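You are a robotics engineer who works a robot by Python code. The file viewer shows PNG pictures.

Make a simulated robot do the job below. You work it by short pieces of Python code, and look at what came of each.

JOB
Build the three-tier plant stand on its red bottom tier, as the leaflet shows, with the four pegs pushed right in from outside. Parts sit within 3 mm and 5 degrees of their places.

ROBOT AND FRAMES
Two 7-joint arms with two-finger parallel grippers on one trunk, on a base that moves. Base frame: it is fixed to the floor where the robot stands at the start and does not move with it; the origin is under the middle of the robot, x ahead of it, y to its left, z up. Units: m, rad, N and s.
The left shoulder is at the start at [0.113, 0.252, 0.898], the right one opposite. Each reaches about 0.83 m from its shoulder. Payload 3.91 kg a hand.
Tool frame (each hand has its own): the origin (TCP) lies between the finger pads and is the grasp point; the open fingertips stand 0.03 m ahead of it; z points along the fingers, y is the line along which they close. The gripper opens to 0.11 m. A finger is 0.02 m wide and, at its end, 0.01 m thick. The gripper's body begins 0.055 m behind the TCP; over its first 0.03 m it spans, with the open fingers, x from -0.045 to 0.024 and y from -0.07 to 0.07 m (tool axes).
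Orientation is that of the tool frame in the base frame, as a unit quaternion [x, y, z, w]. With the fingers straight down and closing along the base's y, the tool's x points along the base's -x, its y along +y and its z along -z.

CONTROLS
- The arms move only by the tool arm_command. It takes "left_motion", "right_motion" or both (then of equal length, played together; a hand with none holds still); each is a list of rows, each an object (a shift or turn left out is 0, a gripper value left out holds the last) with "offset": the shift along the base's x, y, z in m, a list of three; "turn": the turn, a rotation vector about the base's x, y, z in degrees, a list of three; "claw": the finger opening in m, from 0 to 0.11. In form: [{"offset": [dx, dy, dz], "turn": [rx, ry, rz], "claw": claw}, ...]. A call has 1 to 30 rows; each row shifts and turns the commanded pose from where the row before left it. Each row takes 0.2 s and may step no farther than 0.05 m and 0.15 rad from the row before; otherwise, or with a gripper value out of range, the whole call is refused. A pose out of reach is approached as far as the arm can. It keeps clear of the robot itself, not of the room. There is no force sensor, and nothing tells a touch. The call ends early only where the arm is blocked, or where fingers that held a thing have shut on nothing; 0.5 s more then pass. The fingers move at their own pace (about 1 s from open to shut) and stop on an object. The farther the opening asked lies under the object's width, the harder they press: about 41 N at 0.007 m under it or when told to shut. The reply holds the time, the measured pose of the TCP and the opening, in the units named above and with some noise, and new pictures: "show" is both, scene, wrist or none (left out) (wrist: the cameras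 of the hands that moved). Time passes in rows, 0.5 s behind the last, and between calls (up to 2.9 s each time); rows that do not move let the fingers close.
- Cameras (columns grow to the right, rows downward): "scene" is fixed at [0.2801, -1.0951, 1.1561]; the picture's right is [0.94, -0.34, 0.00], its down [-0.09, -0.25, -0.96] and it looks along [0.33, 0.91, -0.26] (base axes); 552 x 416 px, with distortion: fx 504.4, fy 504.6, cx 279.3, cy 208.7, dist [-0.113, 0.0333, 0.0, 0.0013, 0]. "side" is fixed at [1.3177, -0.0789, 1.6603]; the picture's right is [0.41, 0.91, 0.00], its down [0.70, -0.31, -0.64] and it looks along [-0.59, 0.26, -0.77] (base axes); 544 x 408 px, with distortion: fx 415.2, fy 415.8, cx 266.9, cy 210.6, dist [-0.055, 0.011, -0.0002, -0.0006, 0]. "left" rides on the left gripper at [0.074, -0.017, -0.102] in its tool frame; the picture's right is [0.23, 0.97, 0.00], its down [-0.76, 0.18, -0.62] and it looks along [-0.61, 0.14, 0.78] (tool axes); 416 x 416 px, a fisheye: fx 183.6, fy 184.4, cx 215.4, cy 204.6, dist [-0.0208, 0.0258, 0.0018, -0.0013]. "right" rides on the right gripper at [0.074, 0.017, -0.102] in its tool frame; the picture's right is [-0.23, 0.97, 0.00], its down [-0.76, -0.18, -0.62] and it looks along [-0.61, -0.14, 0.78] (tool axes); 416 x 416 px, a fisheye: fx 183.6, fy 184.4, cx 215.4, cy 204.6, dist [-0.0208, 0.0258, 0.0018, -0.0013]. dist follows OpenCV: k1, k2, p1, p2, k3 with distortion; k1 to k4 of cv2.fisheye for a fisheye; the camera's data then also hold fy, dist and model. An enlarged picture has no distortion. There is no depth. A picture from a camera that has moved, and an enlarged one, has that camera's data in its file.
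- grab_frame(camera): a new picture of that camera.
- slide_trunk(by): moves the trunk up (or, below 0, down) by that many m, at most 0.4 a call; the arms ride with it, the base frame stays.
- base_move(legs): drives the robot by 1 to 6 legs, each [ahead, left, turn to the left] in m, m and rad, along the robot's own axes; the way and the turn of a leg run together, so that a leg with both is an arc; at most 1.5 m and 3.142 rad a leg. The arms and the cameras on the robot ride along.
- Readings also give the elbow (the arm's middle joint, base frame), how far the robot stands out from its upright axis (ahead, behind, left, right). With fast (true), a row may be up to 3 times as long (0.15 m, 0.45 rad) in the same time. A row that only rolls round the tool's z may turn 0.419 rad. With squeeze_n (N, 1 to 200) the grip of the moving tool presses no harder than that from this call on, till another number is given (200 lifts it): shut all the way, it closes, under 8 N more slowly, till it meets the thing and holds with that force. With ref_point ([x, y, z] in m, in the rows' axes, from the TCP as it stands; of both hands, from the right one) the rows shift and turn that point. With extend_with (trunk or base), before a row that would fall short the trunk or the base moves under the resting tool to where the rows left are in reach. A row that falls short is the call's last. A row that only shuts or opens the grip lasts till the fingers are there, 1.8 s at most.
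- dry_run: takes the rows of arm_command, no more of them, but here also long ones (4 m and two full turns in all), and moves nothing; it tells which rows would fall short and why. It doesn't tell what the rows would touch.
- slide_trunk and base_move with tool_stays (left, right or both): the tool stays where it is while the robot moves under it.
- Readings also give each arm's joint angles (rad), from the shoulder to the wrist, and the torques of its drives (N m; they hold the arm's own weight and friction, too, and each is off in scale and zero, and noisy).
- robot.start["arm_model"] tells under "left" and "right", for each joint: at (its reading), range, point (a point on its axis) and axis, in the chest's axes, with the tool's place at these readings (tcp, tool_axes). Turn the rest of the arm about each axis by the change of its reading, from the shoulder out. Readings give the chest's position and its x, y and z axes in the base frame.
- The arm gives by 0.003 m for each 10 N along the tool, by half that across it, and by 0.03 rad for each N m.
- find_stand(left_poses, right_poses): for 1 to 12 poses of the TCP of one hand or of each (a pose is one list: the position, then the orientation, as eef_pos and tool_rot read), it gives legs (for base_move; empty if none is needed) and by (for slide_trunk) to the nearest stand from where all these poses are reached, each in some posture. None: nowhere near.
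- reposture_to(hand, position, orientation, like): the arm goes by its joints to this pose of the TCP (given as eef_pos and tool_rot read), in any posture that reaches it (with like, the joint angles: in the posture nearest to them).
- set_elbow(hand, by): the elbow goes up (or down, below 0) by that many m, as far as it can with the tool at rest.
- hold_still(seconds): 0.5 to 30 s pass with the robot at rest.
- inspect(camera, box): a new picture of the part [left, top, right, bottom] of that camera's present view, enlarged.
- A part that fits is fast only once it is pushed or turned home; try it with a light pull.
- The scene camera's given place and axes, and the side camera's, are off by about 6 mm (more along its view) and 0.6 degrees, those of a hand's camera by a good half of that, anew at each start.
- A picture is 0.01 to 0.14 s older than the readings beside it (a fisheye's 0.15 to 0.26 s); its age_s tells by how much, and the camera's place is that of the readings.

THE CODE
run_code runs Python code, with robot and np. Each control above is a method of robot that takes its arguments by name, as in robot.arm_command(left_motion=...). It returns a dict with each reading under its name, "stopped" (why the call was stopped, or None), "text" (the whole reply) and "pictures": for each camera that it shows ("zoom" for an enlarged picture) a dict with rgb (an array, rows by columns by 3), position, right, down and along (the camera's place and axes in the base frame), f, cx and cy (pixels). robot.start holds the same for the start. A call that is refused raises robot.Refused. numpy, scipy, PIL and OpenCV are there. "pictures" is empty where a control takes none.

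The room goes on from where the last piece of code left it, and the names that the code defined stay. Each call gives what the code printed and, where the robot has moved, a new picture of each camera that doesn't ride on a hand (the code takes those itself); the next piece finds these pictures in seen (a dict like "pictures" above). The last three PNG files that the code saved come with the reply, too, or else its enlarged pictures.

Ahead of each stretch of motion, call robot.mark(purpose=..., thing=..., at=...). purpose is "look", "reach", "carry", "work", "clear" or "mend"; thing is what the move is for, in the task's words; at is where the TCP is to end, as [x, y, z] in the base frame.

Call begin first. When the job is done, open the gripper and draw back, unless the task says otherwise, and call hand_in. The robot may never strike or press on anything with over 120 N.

Request:
begin()

```text
The code runs in /workdir/runs/start0.
time_s: 0.0
left_eef_pos: [0.4463, 0.4264, 1.0012]
left_tool_rot: [0.0, 1.0, 0.001, 0.0]
left_finger_gap: 0.1101
left_joint angles: [0.548, 2.147, 0.613, 1.663, 2.201, -1.859, 0.419]
left_joint torques: [8.45, 11.46, 6.8, -3.2, 0.07, 0.01, 0.07]
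left_elbow: [0.1689, 0.5221, 1.0882]
right_eef_pos: [0.4323, -0.0018, 1.0561]
right_tool_rot: [0.001, 1.0, 0.0, 0.0]
right_finger_gap: 0.1099
right_joint angles: [2.918, 0.136, -1.274, 1.365, -0.979, 2.011, -1.681]
right_joint torques: [11.5, 3.84, 5.12, -4.19, 0.02, -0.1, 0.0]
right_elbow: [0.3768, -0.268, 1.1]
trunk travel left (down, up): [-0.161, 0.353]
robot x, y, heading: [0.0002, -0.0031, 0.004]
stands out: [0.493, 0.324, 0.599, 0.341]
chest position: [0.0969, -0.0003, 0.9123]
chest axes: [[0.7514, 0.0, -0.6598], [0.0, 1.0, 0.0], [0.6598, 0.0, 0.7514]]
at 0 s; pictures: scene, side
```

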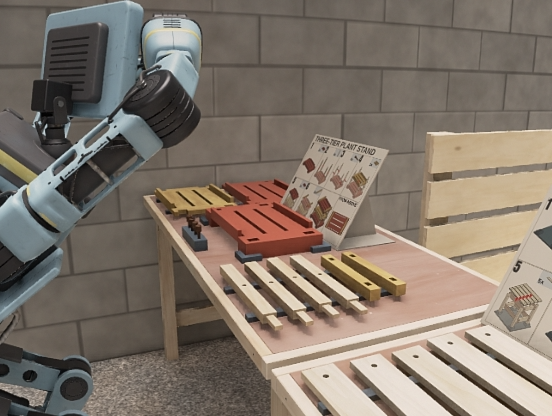

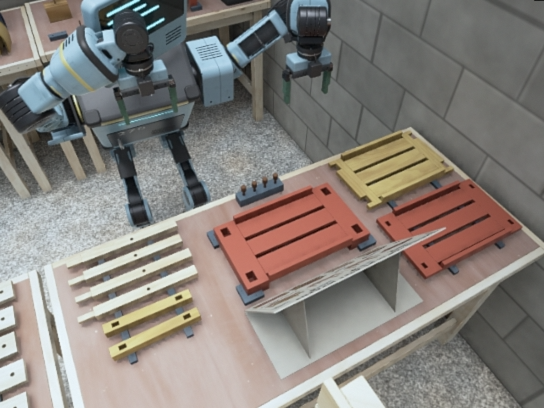

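```python
from PIL import Image
import json
def save(p,name): Image.fromarray(np.asarray(p['rgb']).astype('uint8')).save(name)
r=robot.inspect(camera='scene',box=[270,125,400,255]); save(r['pictures']['zoom'],'a.png'); print(r['text']); print({k:v for k,v in r['pictures']['zoom'].items() if k!='rgb'}, r['pictures']['zoom']['rgb'].shape)
r=robot.grab_frame(camera='left'); print(r['text']); save(r['pictures']['left'],'b.png')
r=robot.grab_frame(camera='right'); save(r['pictures']['right'],'c.png')
print({k:v for k,v in r['pictures']['right'].items() if k!='rgb'})
print(robot.start.keys()); print(robot.start['arm_model'])
```

```text
3.18 times; it has an f, cx and cy of its own
{'position': array([ 0.2801, -1.0951,  1.1561]), 'right': array([ 0.9411, -0.3382,  0.    ]), 'down': array([-0.0889, -0.2474, -0.9648]), 'along': array([ 0.3263,  0.908 , -0.2629]), 'f': 1606.1, 'cx': 97.1, 'cy': 268.7, 'age_s': 0.099} (417, 552, 3)
taken
{'position': array([0.3577, 0.0134, 1.158 ]), 'right': array([0.227 , 0.9739, 0.0017]), 'down': array([ 0.7601, -0.1783,  0.6249]), 'along': array([ 0.6089, -0.1405, -0.7807]), 'f': 183.6, 'cx': 215.4, 'cy': 204.6, 'fy': 184.4, 'dist': array([-0.0208,  0.0258,  0.0018, -0.0013]), 'model': 'fisheye', 'age_s': 0.231}
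dict_keys(['stopped', 'text', 'time_s', 'left_eef_pos', 'left_tool_rot', 'left_finger_gap', 'left_joint angles', 'left_joint torques', 'left_elbow', 'right_eef_pos', 'right_tool_rot', 'right_finger_gap', 'right_joint angles', 'right_joint torques', 'right_elbow', 'trunk travel left (down, up)', 'robot x, y, heading', 'stands out', 'chest position', 'chest axes', 'pictures', 'arm_model'])
{'left': {'at': [0.54856, 2.14658, 0.61279, 1.66243, 2.20069, -1.85947, 0.41853], 'range': [[-1.15192, 2.96706], [-0.40143, 2.56563], [-2.56563, 2.56563], [0.03491, 2.51327], [-2.86234, 2.86234], [-2.00713, 2.00713], [-3.00197, 3.00197]], 'point': [[0.02, 0.182, 0.0], [0.02, 0.252, 0.0], [-0.0083, 0.3357, 0.0464], [-0.0611, 0.5217, 0.1798], [-0.0221, 0.5077, 0.2738], [0.0762, 0.4265, 0.4393], [0.1125, 0.4265, 0.398]], 'axis': [[0.0, -1.0, 0.0], [0.8533, 0.0, 0.5215], [0.2839, -0.8387, -0.4646], [0.8486, 0.4454, -0.2855], [-0.4706, 0.3887, -0.7921], [-0.3044, -0.9141, -0.2677], [-0.66, -0.0002, 0.7513]], 'slides': [False, False, False, False, False, False, False], 'tcp': [0.2016, 0.4266, 0.2966], 'tool_axes': [[-0.7513, -0.0012, -0.66], [-0.001, 1.0, -0.0006], [0.66, 0.0002, -0.7513]]}, 'right': {'at': [2.91889, 0.13683, -1.27444, 1.36572, -0.97913, 2.00992, -1.68075], 'range': [[-1.15192, 2.96706], [-0.40143, 2.56563], [-2.56563, 2.56563], [0.03491, 2.51327], [-2.86234, 2.86234], [-2.00713, 2.00713], [-3.00197, 3.00197]], 'point': [[0.02, -0.182, 0.0], [0.02, -0.252, 0.0], [0.0418, -0.2656, 0.0965], [0.0851, -0.269, 0.3273], [0.0728, -0.1903, 0.3923], [0.0298, -0.0024, 0.4726], [0.0661, -0.0024, 0.4313]], 'axis': [[0.0, -1.0, 0.0], [0.9753, 0.0, -0.2208], [0.2187, -0.1364, 0.9662], [-0.9416, -0.2893, 0.1723], [-0.2061, 0.8998, 0.3845], [-0.7463, 0.1096, -0.6566], [0.6605, -0.0004, -0.7508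]], 'slides': [False, False, False, False, False, False, False], 'tcp': [0.1553, -0.0024, 0.33], 'tool_axes': [[-0.7508, -0.0001, -0.6605], [0.0001, 1.0, -0.0004], [0.6605, -0.0004, -0.7508]]}}
at 0 s; pictures: a.png, b.png, c.png
```

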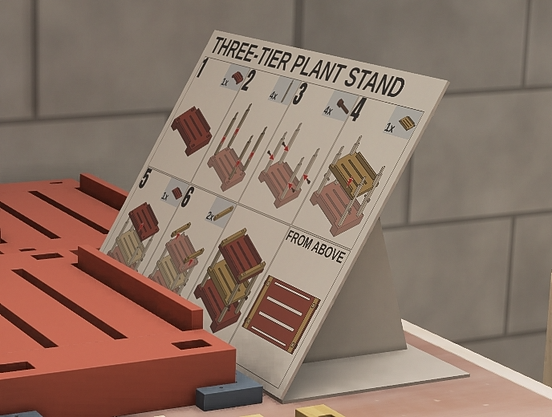

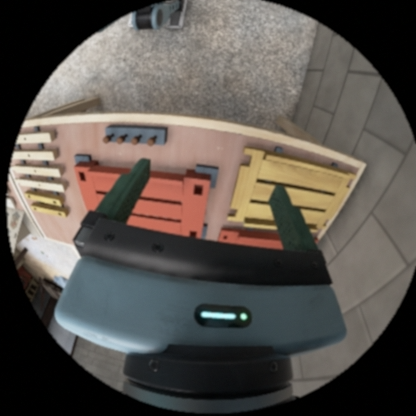

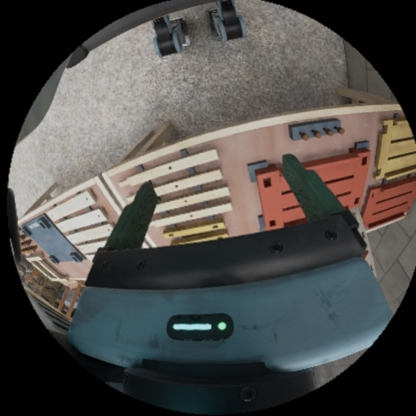

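```python
def zoom(cam,box,name=None,scale=2):
    r=robot.inspect(camera=cam,box=box); p=r['pictures']['zoom']
    if name:
        im=Image.fromarray(p['rgb'].astype('uint8'))
        if scale!=1: im=im.resize((int(im.width*scale),int(im.height*scale)),Image.LANCZOS)
        im.save(name)
    print(r['text'])
    return p
z1=zoom('scene',[290,145,350,195],'a.png')
z2=zoom('scene',[325,150,385,200],'b.png')
z3=zoom('scene',[280,175,350,235],'c.png')
```

```text
8.31 times; it has an f, cx and cy of its own
8.29 times; it has an f, cx and cy of its own
6.94 times; it has an f, cx and cy of its own
at 0 s; pictures: a.png, b.png, c.png
```

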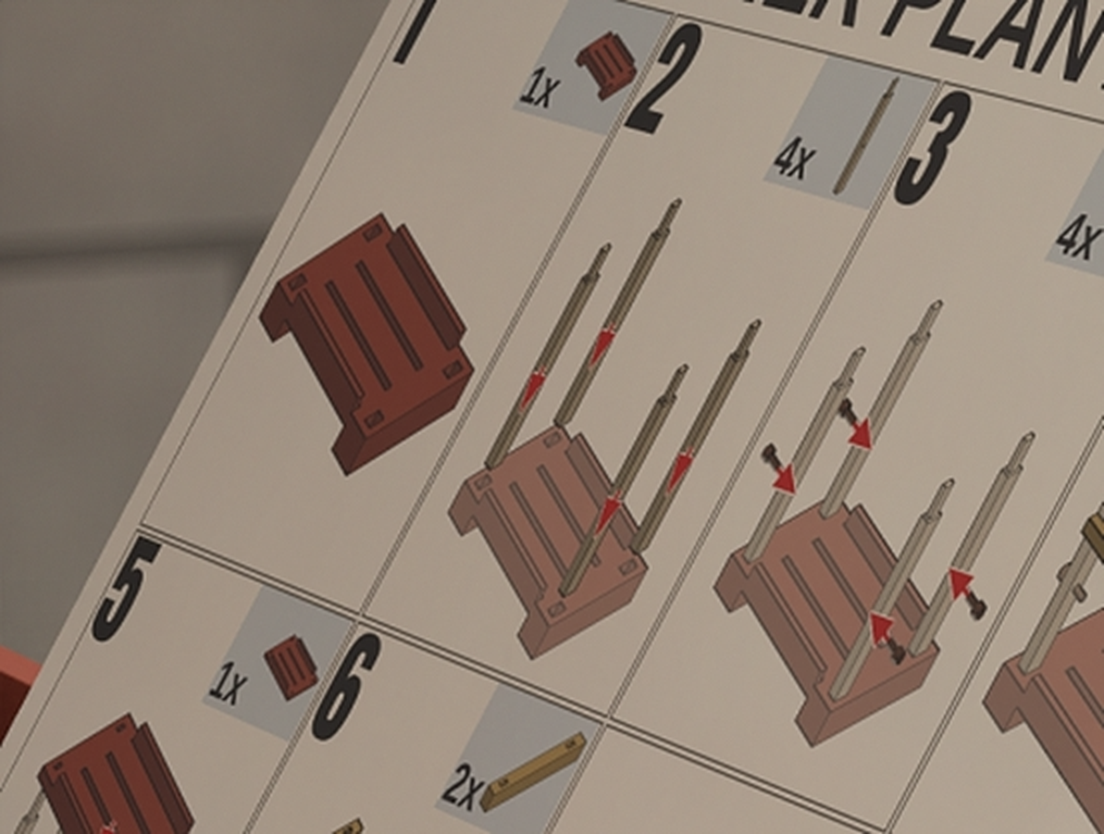

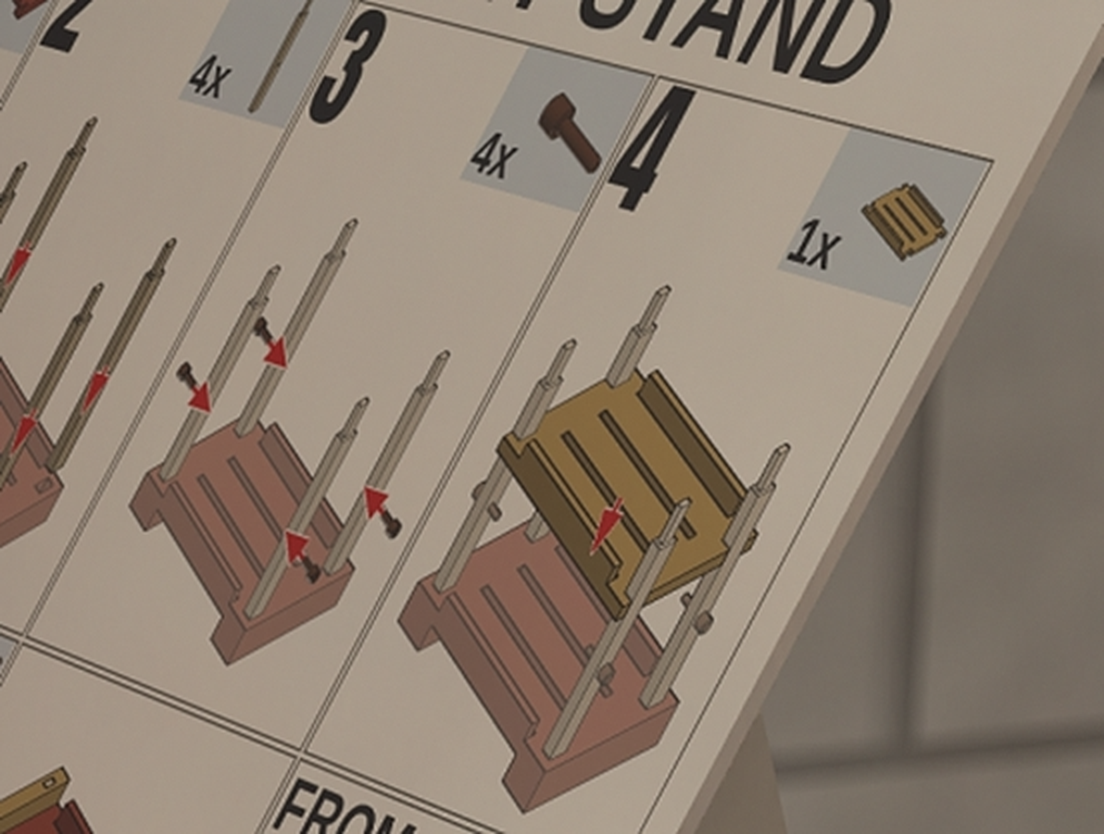

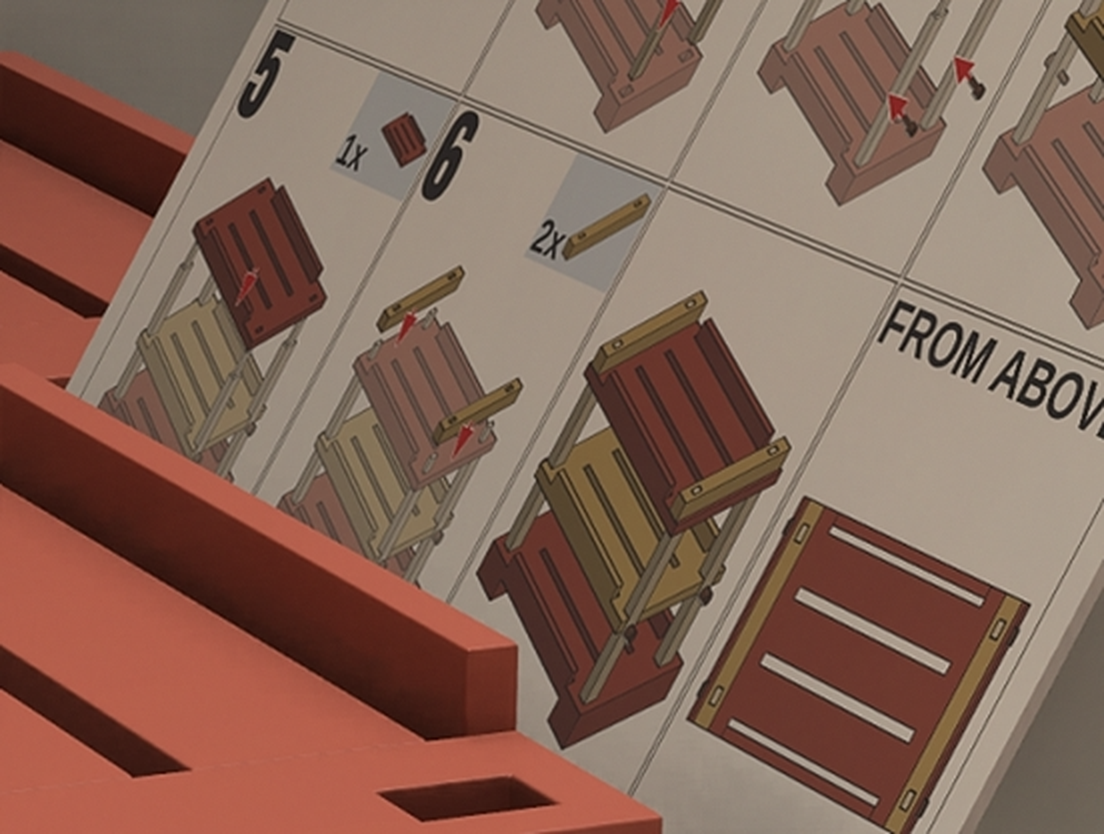

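```python
s_posts=zoom('side',[55,215,215,375],'a.png')
s_base=zoom('side',[200,165,385,315],'b.png')
s_tiers=zoom('side',[320,120,530,285],'c.png')
```

```text
2.51 times; it has an f, cx and cy of its own
2.71 times; it has an f, cx and cy of its own
2.43 times; it has an f, cx and cy of its own
at 0 s; pictures: a.png, b.png, c.png
```

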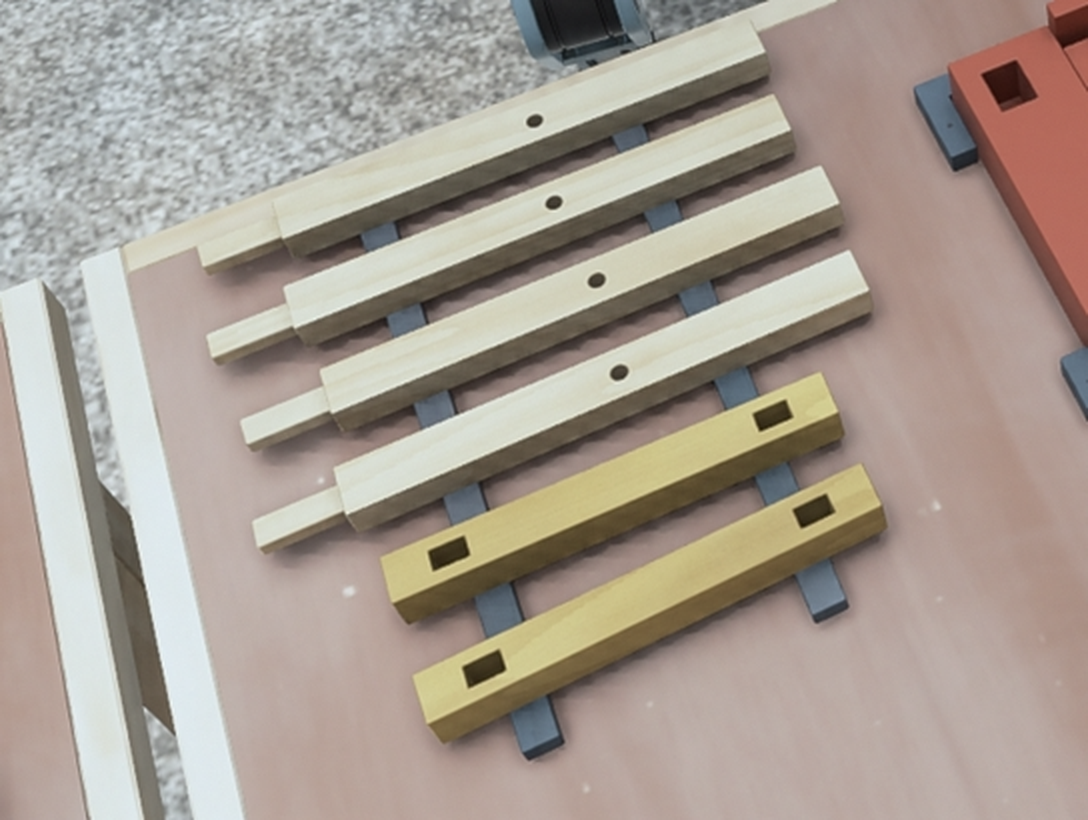

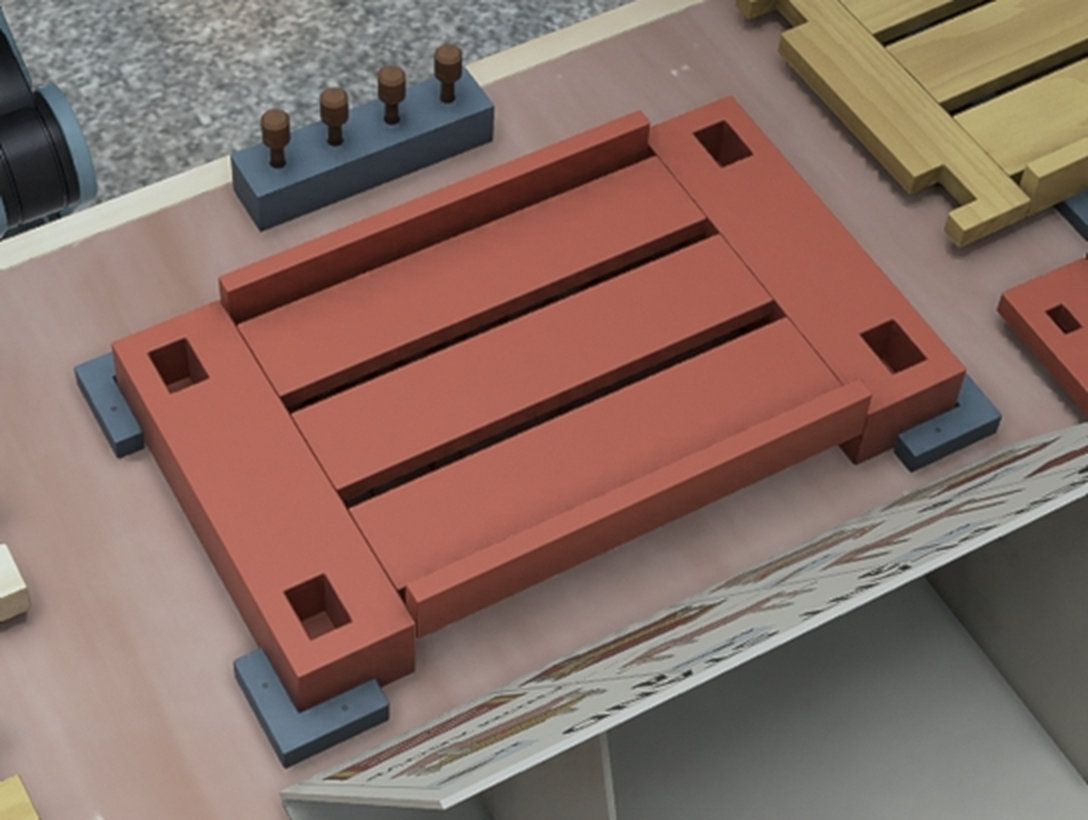

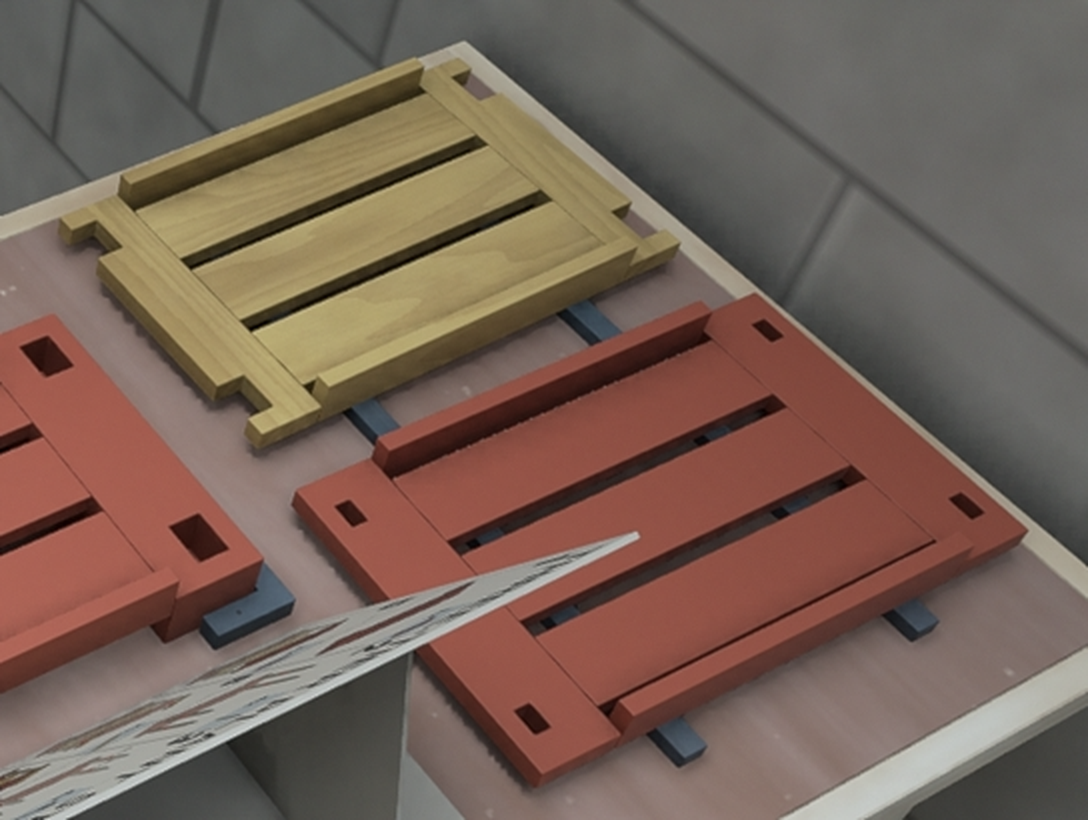

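```python
c_posts=zoom('scene',[210,240,415,340],'a.png')
c_base=zoom('scene',[175,190,340,275],'b.png')
c_tiers=zoom('scene',[145,170,300,235],'c.png')
```

```text
2.66 times; it has an f, cx and cy of its own
3.33 times; it has an f, cx and cy of its own
3.53 times; it has an f, cx and cy of its own
at 0 s; pictures: a.png, b.png, c.png
```

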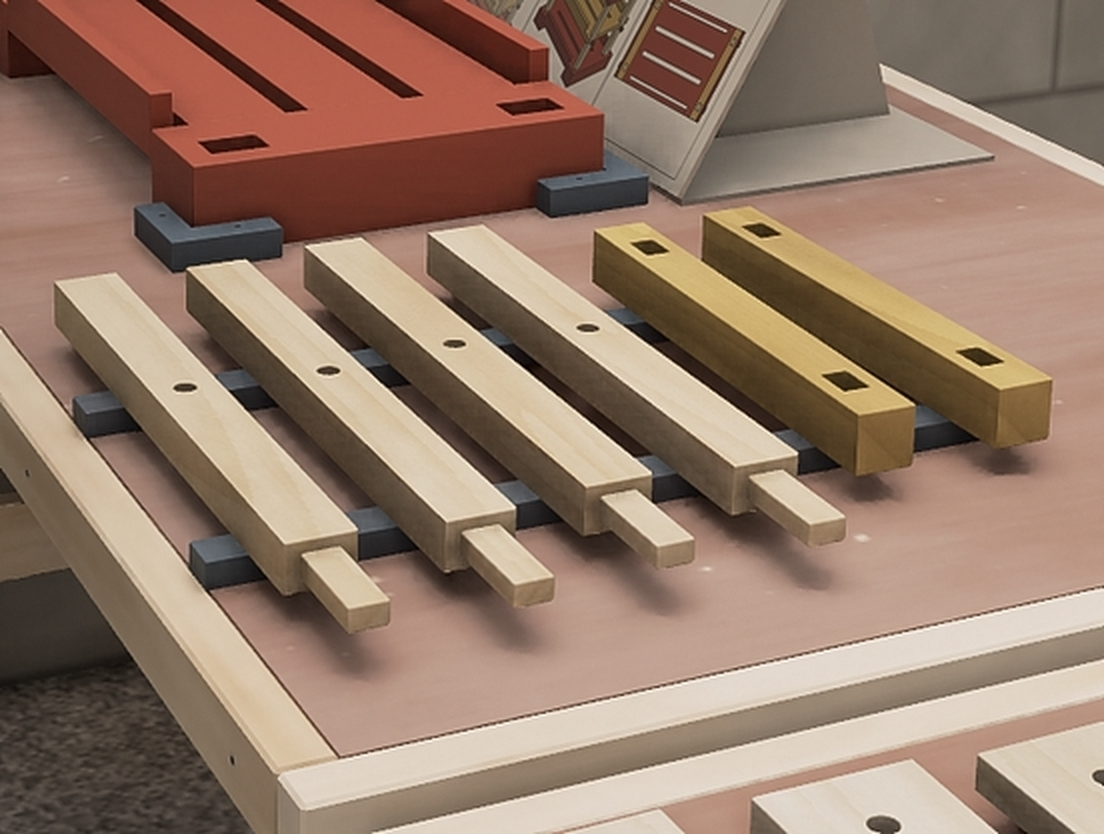

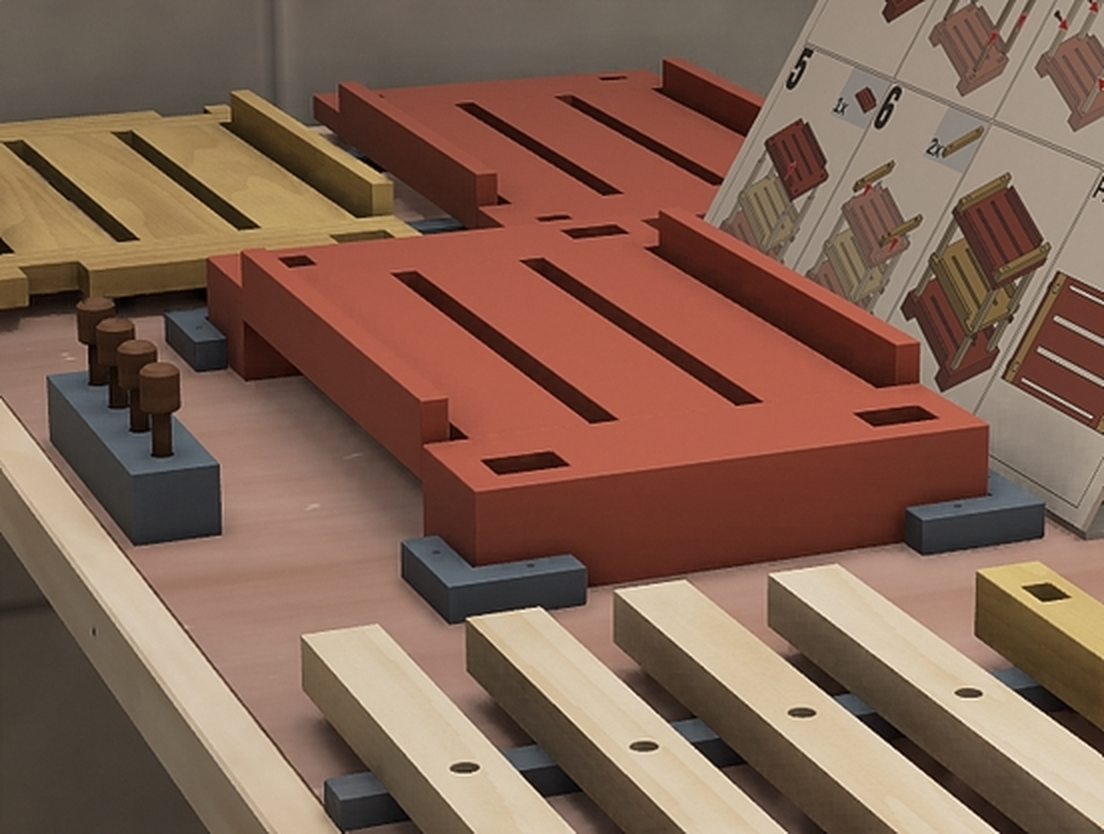

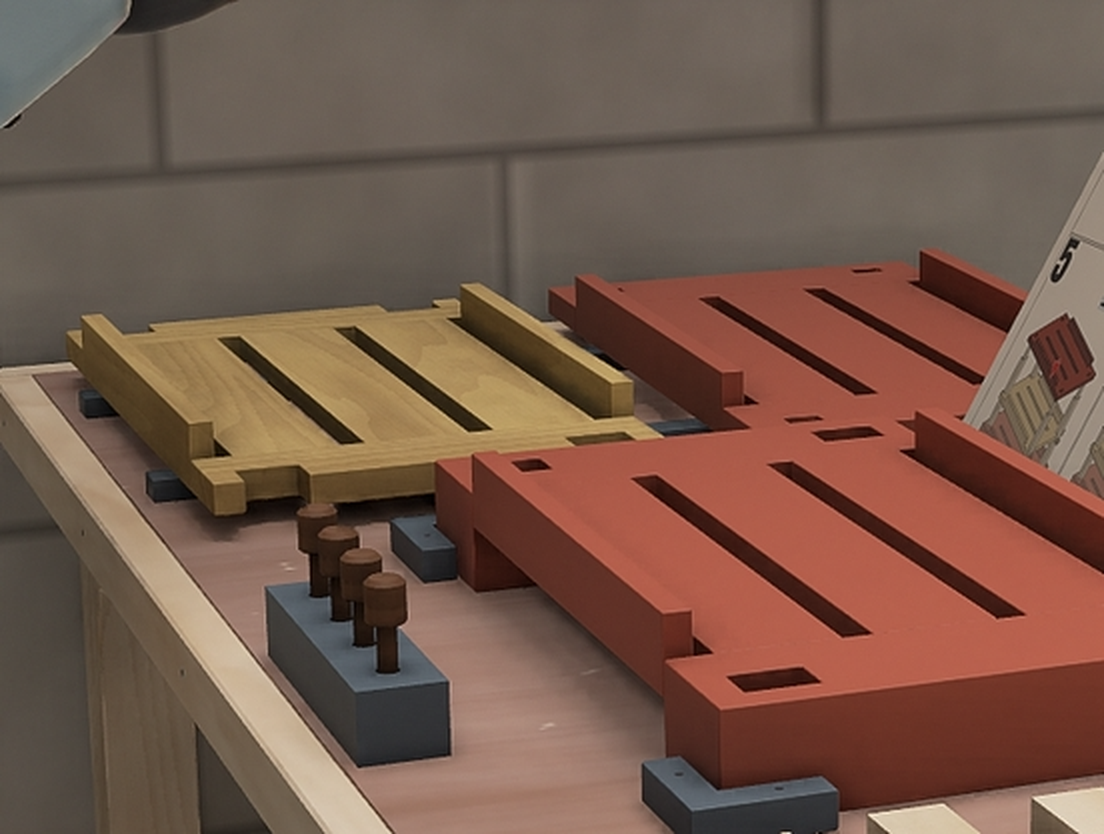

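```python
from scipy.spatial.transform import Rotation as Rot
from scipy.optimize import least_squares
import cv2
np.set_printoptions(precision=4,suppress=True,linewidth=160)
def ray0(p,u,v,s=2):
    u=(u+.5)/s-.5; v=(v+.5)/s-.5
    d=p['along']+(u-p['cx'])/p['f']*p['right']+(v-p['cy'])/p['f']*p['down']
    return np.array(p['position']),d/np.linalg.norm(d)
def tri(rays):
    A=np.zeros((3,3));b=np.zeros(3)
    for o,d in rays:
        M=np.eye(3)-np.outer(d,d);A+=M;b+=M@o
    X=np.linalg.solve(A,b)
    return X,[round(float(np.linalg.norm(np.cross(X-o,d))*1000),2) for o,d in rays]
pairs={
'base NR':((s_base,112,343),(c_base,476,491)),
'base FR':((s_base,298,678),(c_base,988,425)),
'base NL':((s_base,733,96),(c_base,207,257)),
'hNR a':((s_base,148,351),(c_base,498,474)),
'hNR b':((s_base,187,337),(c_base,481,459)),
'hNR c':((s_base,208,378),(c_base,553,451)),
'hNR d':((s_base,169,393),(c_base,572,464)),
'hFR a':((s_base,284,590),(c_base,876,425)),
'hFR c':((s_base,351,622),(c_base,916,406)),
'hNL a':((s_base,693,131),(c_base,290,267)),
'hFL a':((s_base,861,334),(c_base,577,239)),
'hFL c':((s_base,927,360),(c_base,612,225)),
'peg1':((s_base,275,118),(c_base,159,370)),
'peg2':((s_base,333,96),(c_base,136,347)),
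'peg3':((s_base,391,74),(c_base,115,324)),
'peg4':((s_base,448,52),(c_base,95,303)),
'p1 bn':((s_posts,752,20),(c_posts,54,281)),
'p1 bf':((s_posts,768,53),(c_posts,116,273)),
'p1 sn':((s_posts,274,203),(c_posts,286,544)),
'p1 sf':((s_posts,285,240),(c_posts,357,532)),
'p4 bn':((s_posts,851,250),(c_posts,428,233)),
'p4 bf':((s_posts,871,290),(c_posts,483,226)),
'p4 sn':((s_posts,333,467),(c_posts,736,467)),
'p4 sf':((s_posts,346,513),(c_posts,797,457)),
'p4 tn':((s_posts,251,521),(c_posts,810,524)),
'p4 tf':((s_posts,258,546),(c_posts,845,518)),
'r1 a':((s_posts,380,556),(c_posts,857,416)),
'r1 b':((s_posts,394,602),(c_posts,915,405)),
'r1 blow':((s_posts,409,625),(c_posts,912,465)),
'r1 c':((s_posts,821,372),(c_posts,595,229)),
'batten end top':((s_posts,527,747),(c_posts,0,0)),
'holder top':((s_base,257,198),(c_base,220,464)),
'holder bot':((s_base,261,229),(c_base,220,534)),
'yel NR':((s_tiers,59,219),(c_tiers,214,485)),
'yel lipN R':((s_tiers,121,175),(c_tiers,190,425)),
'yel lipN L':((s_tiers,416,58),(c_tiers,82,316)),
'yel lipF R':((s_tiers,328,385),(c_tiers,634,381)),
'top lipN R':((s_tiers,376,438),(c_tiers,722,374)),
'top lipN L':((s_tiers,701,302),(c_tiers,576,277)),
'top NL':((s_tiers,753,293),(c_tiers,550,288)),
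'top lipF L':((s_tiers,971,543),(c_tiers,937,249)),
}
for k,v in pairs.items():
    print(k,*tri([ray0(*o) for o in v]))
```

```text
base NR [0.609  0.0715 0.7347] [0.01, 0.01]
base FR [0.8281 0.0854 0.7331] [0.85, 0.85]
base NL [0.5838 0.4523 0.7323] [0.58, 0.58]
hNR a [0.622  0.0866 0.7353] [0.15, 0.15]
hNR b [0.6214 0.1082 0.7347] [0.28, 0.28]
hNR c [0.6508 0.1086 0.7347] [0.56, 0.56]
hNR d [0.6521 0.0871 0.7358] [0.25, 0.25]
hFR a [0.7832 0.0966 0.7349] [1.2, 1.2]
hFR c [0.8109 0.1194 0.7329] [0.99, 0.99]
hNL a [0.6108 0.4106 0.7396] [6.29, 6.29]
hFL a [0.7618 0.4281 0.7322] [2.07, 2.07]
hFL c [0.7884 0.4517 0.7307] [1.28, 1.28]
peg1 [0.5135 0.2015 0.7551] [0.04, 0.04]
peg2 [0.5109 0.2372 0.7549] [0.1, 0.1]
peg3 [0.5086 0.2733 0.7551] [0.05, 0.05]
peg4 [0.5062 0.3095 0.7551] [0.26, 0.26]
p1 bn [ 0.5202 -0.0187  0.7213] [1.1, 1.1]
p1 bf [ 0.5479 -0.0172  0.7211] [0.52, 0.52]
p1 sn [ 0.539  -0.2887  0.722 ] [1.12, 1.12]
p1 sf [ 0.5655 -0.2869  0.7214] [0.8, 0.8]
p4 bn [ 0.6949 -0.0145  0.7209] [0.66, 0.66]
p4 bf [ 0.7226 -0.0125  0.7203] [0.98, 0.98]
p4 sn [ 0.713  -0.2849  0.7225] [1.03, 1.03]
p4 sf [ 0.7395 -0.2831  0.7214] [0.87, 0.87]
p4 tn [ 0.722  -0.3265  0.7172] [0.34, 0.34]
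p4 tf [ 0.7365 -0.3254  0.7167] [0.56, 0.56]
r1 a [ 0.772  -0.2705  0.7275] [0.68, 0.68]
r1 b [ 0.798  -0.2686  0.7274] [1.01, 1.01]
r1 blow [ 0.7982 -0.2691  0.7023] [0.75, 0.75]
r1 c [ 0.7622 -0.0507  0.7271] [0.71, 0.71]
batten end top [ 0.6829 -0.1643  0.7929] [224.69, 224.69]
holder top [0.5332 0.1812 0.7189] [0.45, 0.45]
holder bot [0.5318 0.1825 0.6891] [0.27, 0.27]
yel NR [0.4922 0.5088 0.7141] [0.09, 0.09]
yel lipN R [0.4883 0.5566 0.7319] [0.8, 0.8]
yel lipN L [0.4671 0.8129 0.7312] [1.11, 1.11]
yel lipF R [0.7072 0.5745 0.7319] [2.62, 2.62]
top lipN R [0.7536 0.5777 0.7306] [2.28, 2.28]
top lipN L [0.7421 0.8358 0.7286] [2.59, 2.59]
top NL [0.7391 0.889  0.7116] [2.81, 2.81]
top lipF L [0.9606 0.8454 0.7285] [4.39, 4.39]
at 0 s; pictures: none, as the robot has not moved
```

```python
def Z(cam,box):
    r=robot.inspect(camera=cam,box=[int(round(b)) for b in box]); p=dict(r['pictures']['zoom']); p['cam']=cam; p['r']={k:v for k,v in r.items() if k!='pictures'}
    return p
tiles=[]
for (x0,x1,y0,y1) in [(60,210,218,368),(205,380,170,310),(322,528,122,282)]:
    nx=int(np.ceil((x1-x0-10)/80)); ny=int(np.ceil((y1-y0-8)/60))
    for xs in np.linspace(x0,x1-90,nx):
        for ys in np.linspace(y0,y1-68,ny):
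            tiles.append(Z('side',[xs,ys,xs+90,ys+68]))
for (x0,x1,y0,y1) in [(215,412,248,338),(150,335,175,268)]:
    nx=int(np.ceil((x1-x0-10)/82)); ny=int(np.ceil((y1-y0-8)/61))
    for xs in np.linspace(x0,x1-92,nx):
        for ys in np.linspace(y0,y1-69,ny):
            tiles.append(Z('scene',[xs,ys,xs+92,ys+69]))
print(len(tiles)); print(tiles[0]['r'])
def mosaic(ps,name,nc=2,scale=1):
    ims=[p['rgb'] if isinstance(p,dict) else p for p in ps]
    h=max(i.shape[0] for i in ims); w=max(i.shape[1] for i in ims); nr=(len(ims)+nc-1)//nc
    M=np.zeros((h*nr,w*nc,3),'uint8')
    for k,i in enumerate(ims): M[k//nc*h:k//nc*h+i.shape[0],k%nc*w:k%nc*w+i.shape[1]]=i
    im=Image.fromarray(M)
    if scale!=1: im=im.resize((int(im.width*scale),int(im.height*scale)),Image.LANCZOS)
    im.save(name)
mosaic([tiles[6],tiles[8],tiles[3],tiles[1]],'a.png',scale=1.3)
mosaic([tiles[15],tiles[18],tiles[19],tiles[22]],'b.png',scale=1.3)
zl=Z('left',[60,110,240,250]); zr=Z('right',[100,130,260,260]); zl2=Z('left',[210,130,370,260]); zr2=Z('right',[240,105,400,235])
mosaic([zl,zl2,zr,zr2],'c.png',scale=1.6)
```

```text
36
{'stopped': None, 'text': '5.88 times; it has an f, cx and cy of its own', '5.88 times; it has an f, cx and cy of its own': ''}
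at 0 s; pictures: a.png, b.png, c.png
```

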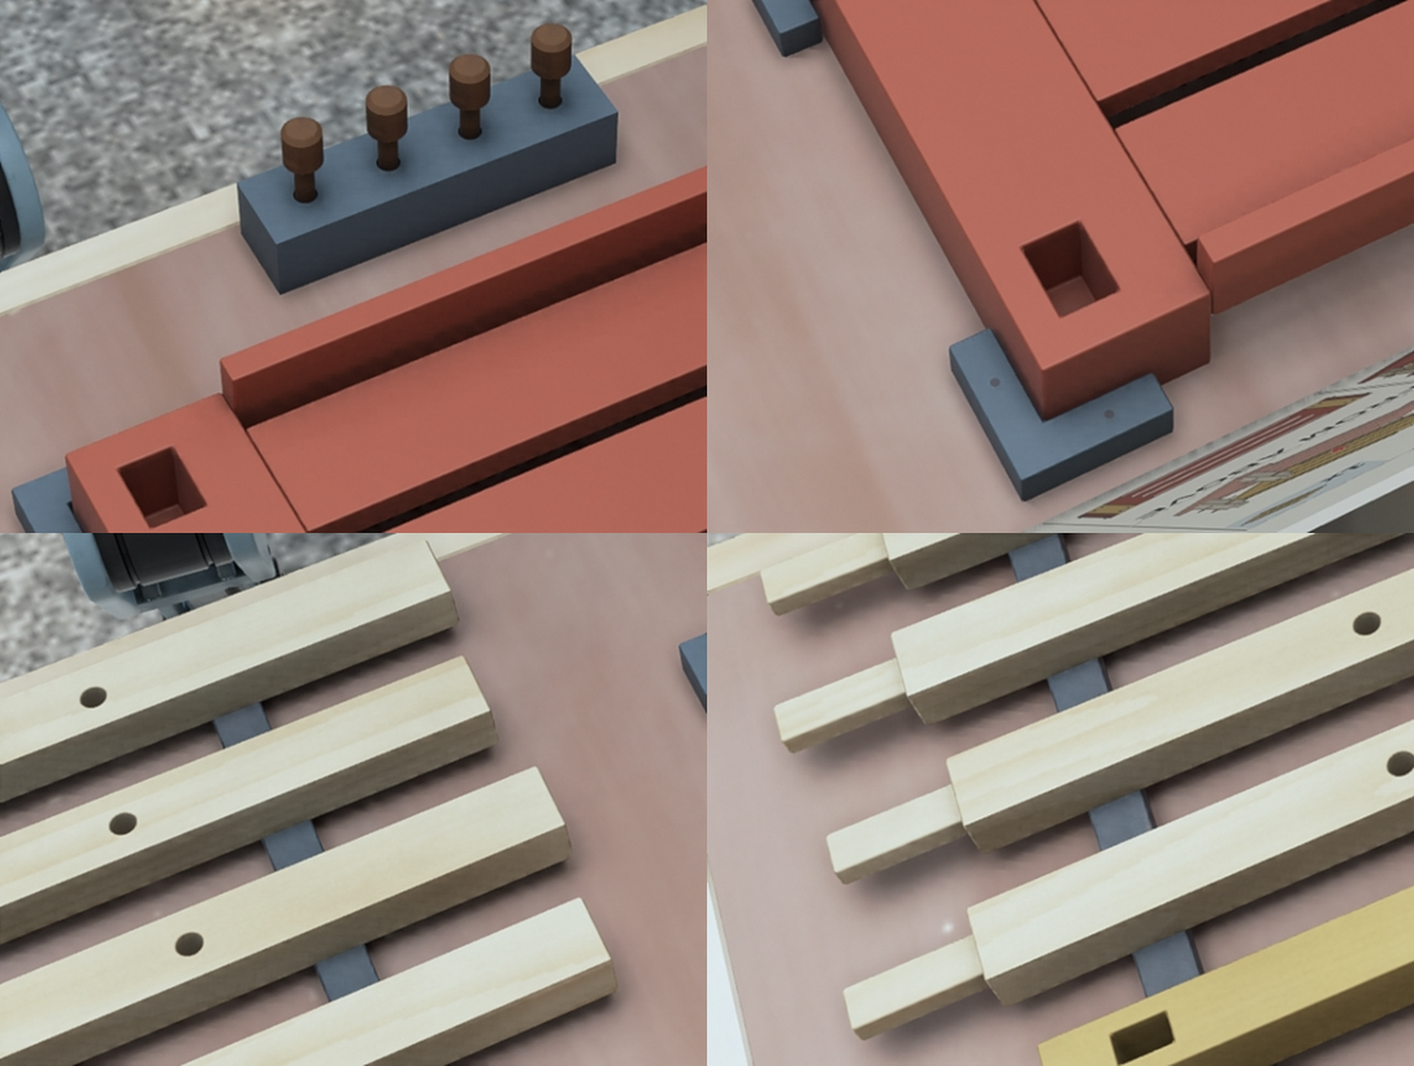

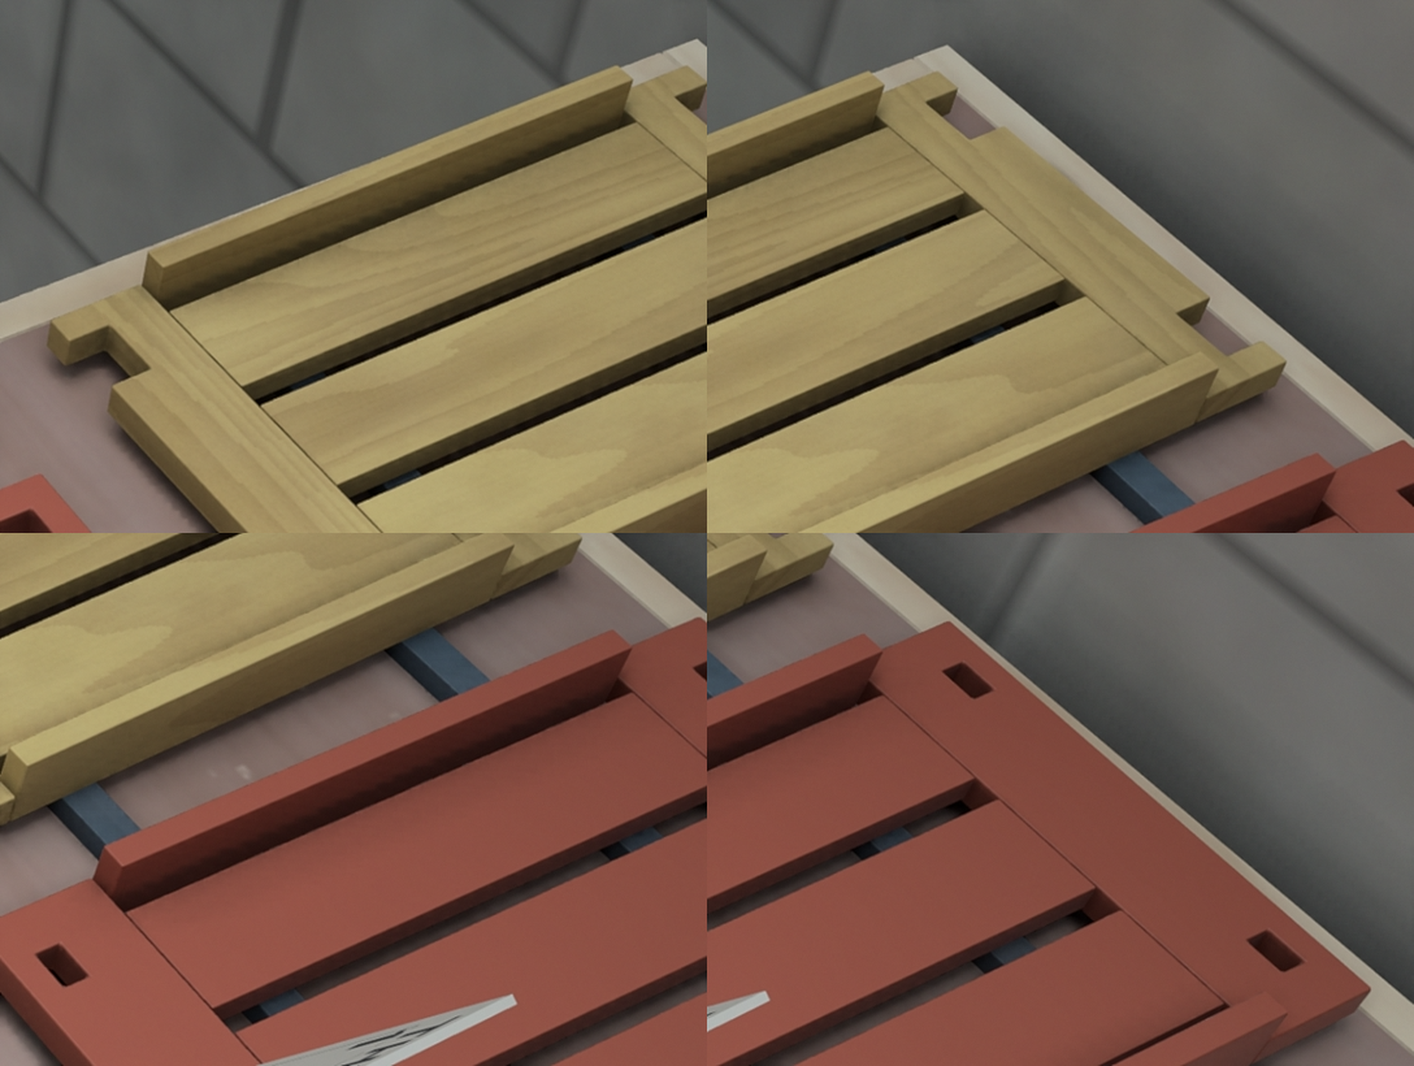

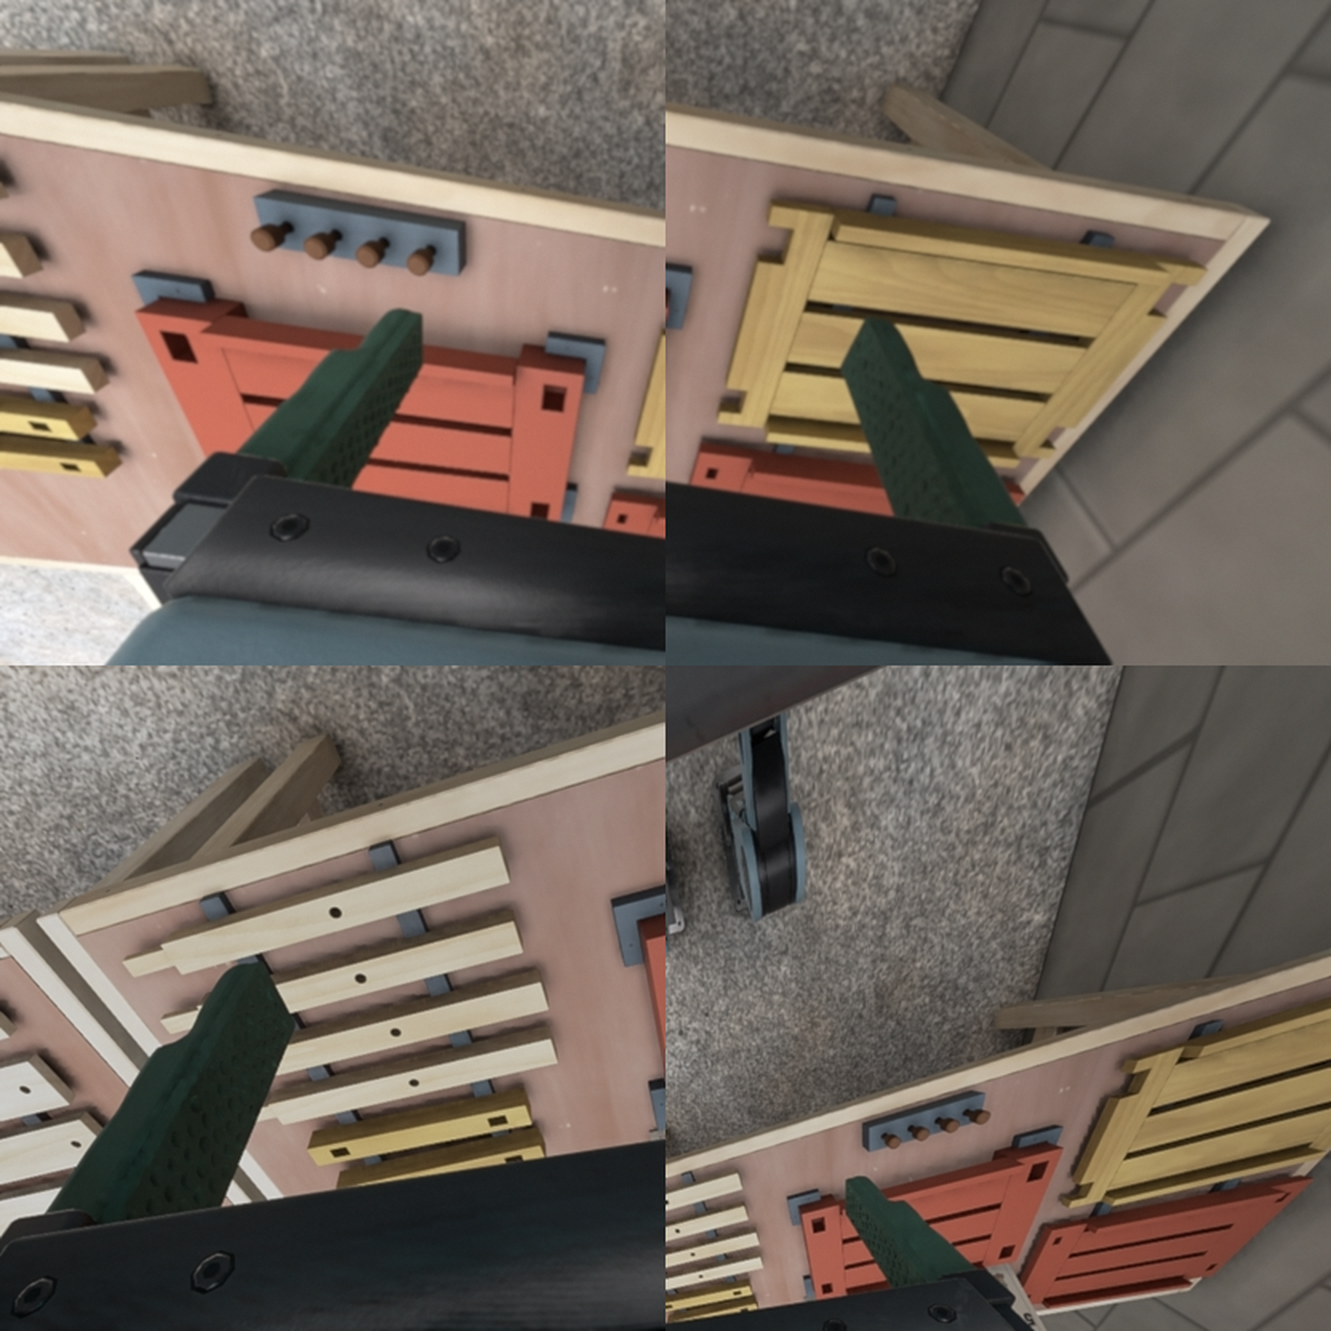

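```python
gR=Z('side',[105,60,195,128]); gL=Z('side',[262,42,352,110]); gR2=Z('side',[60,0,240,135]); gL2=Z('side',[210,0,370,120])
mosaic([gR,gL,gR2,gL2],'a.png',scale=1.4)
mosaic([Z('scene',[175,205,221,255]),Z('scene',[255,300,320,340]),Z('scene',[350,275,415,320]),Z('scene',[322,190,368,235])],'b.png',scale=1.4)
htiles=[]
for b in [[70,120,140,190],[130,120,200,190],[165,160,235,230],[225,140,295,210],[290,150,360,220],[215,190,285,260],[10,125,80,195]]:
    htiles.append(Z('left',b))
for b in [[110,150,180,220],[165,140,235,210],[155,190,225,260],[240,150,310,220],[285,110,355,180],[325,135,395,205]]:
    htiles.append(Z('right',b))
mosaic(htiles,'c.png',nc=4,scale=.85)
print(htiles[0]['f'],htiles[0]['along'],htiles[1]['along'],htiles[0]['cx'],htiles[0]['position'],htiles[1]['position'])
r=robot.grab_frame(camera='left'); print({k:v for k,v in r.items() if k!='pictures'}); print({k:v for k,v in r['pictures']['left'].items() if k!='rgb'})
```

```text
607.4 [ 0.6062  0.1421 -0.7826] [ 0.6062  0.1421 -0.7826] 681.6 [0.3699 0.4091 1.1025] [0.3699 0.4091 1.1025]
{'stopped': None, 'text': 'taken', 'taken': ''}
{'position': array([0.3699, 0.4091, 1.1025]), 'right': array([-0.2274,  0.9738,  0.0007]), 'down': array([0.7621, 0.1776, 0.6226]), 'along': array([ 0.6062,  0.1421, -0.7826]), 'f': 183.6, 'cx': 215.4, 'cy': 204.6, 'fy': 184.4, 'dist': array([-0.0208,  0.0258,  0.0018, -0.0013]), 'model': 'fisheye', 'age_s': 0.171}
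at 0 s; pictures: a.png, b.png, c.png
```

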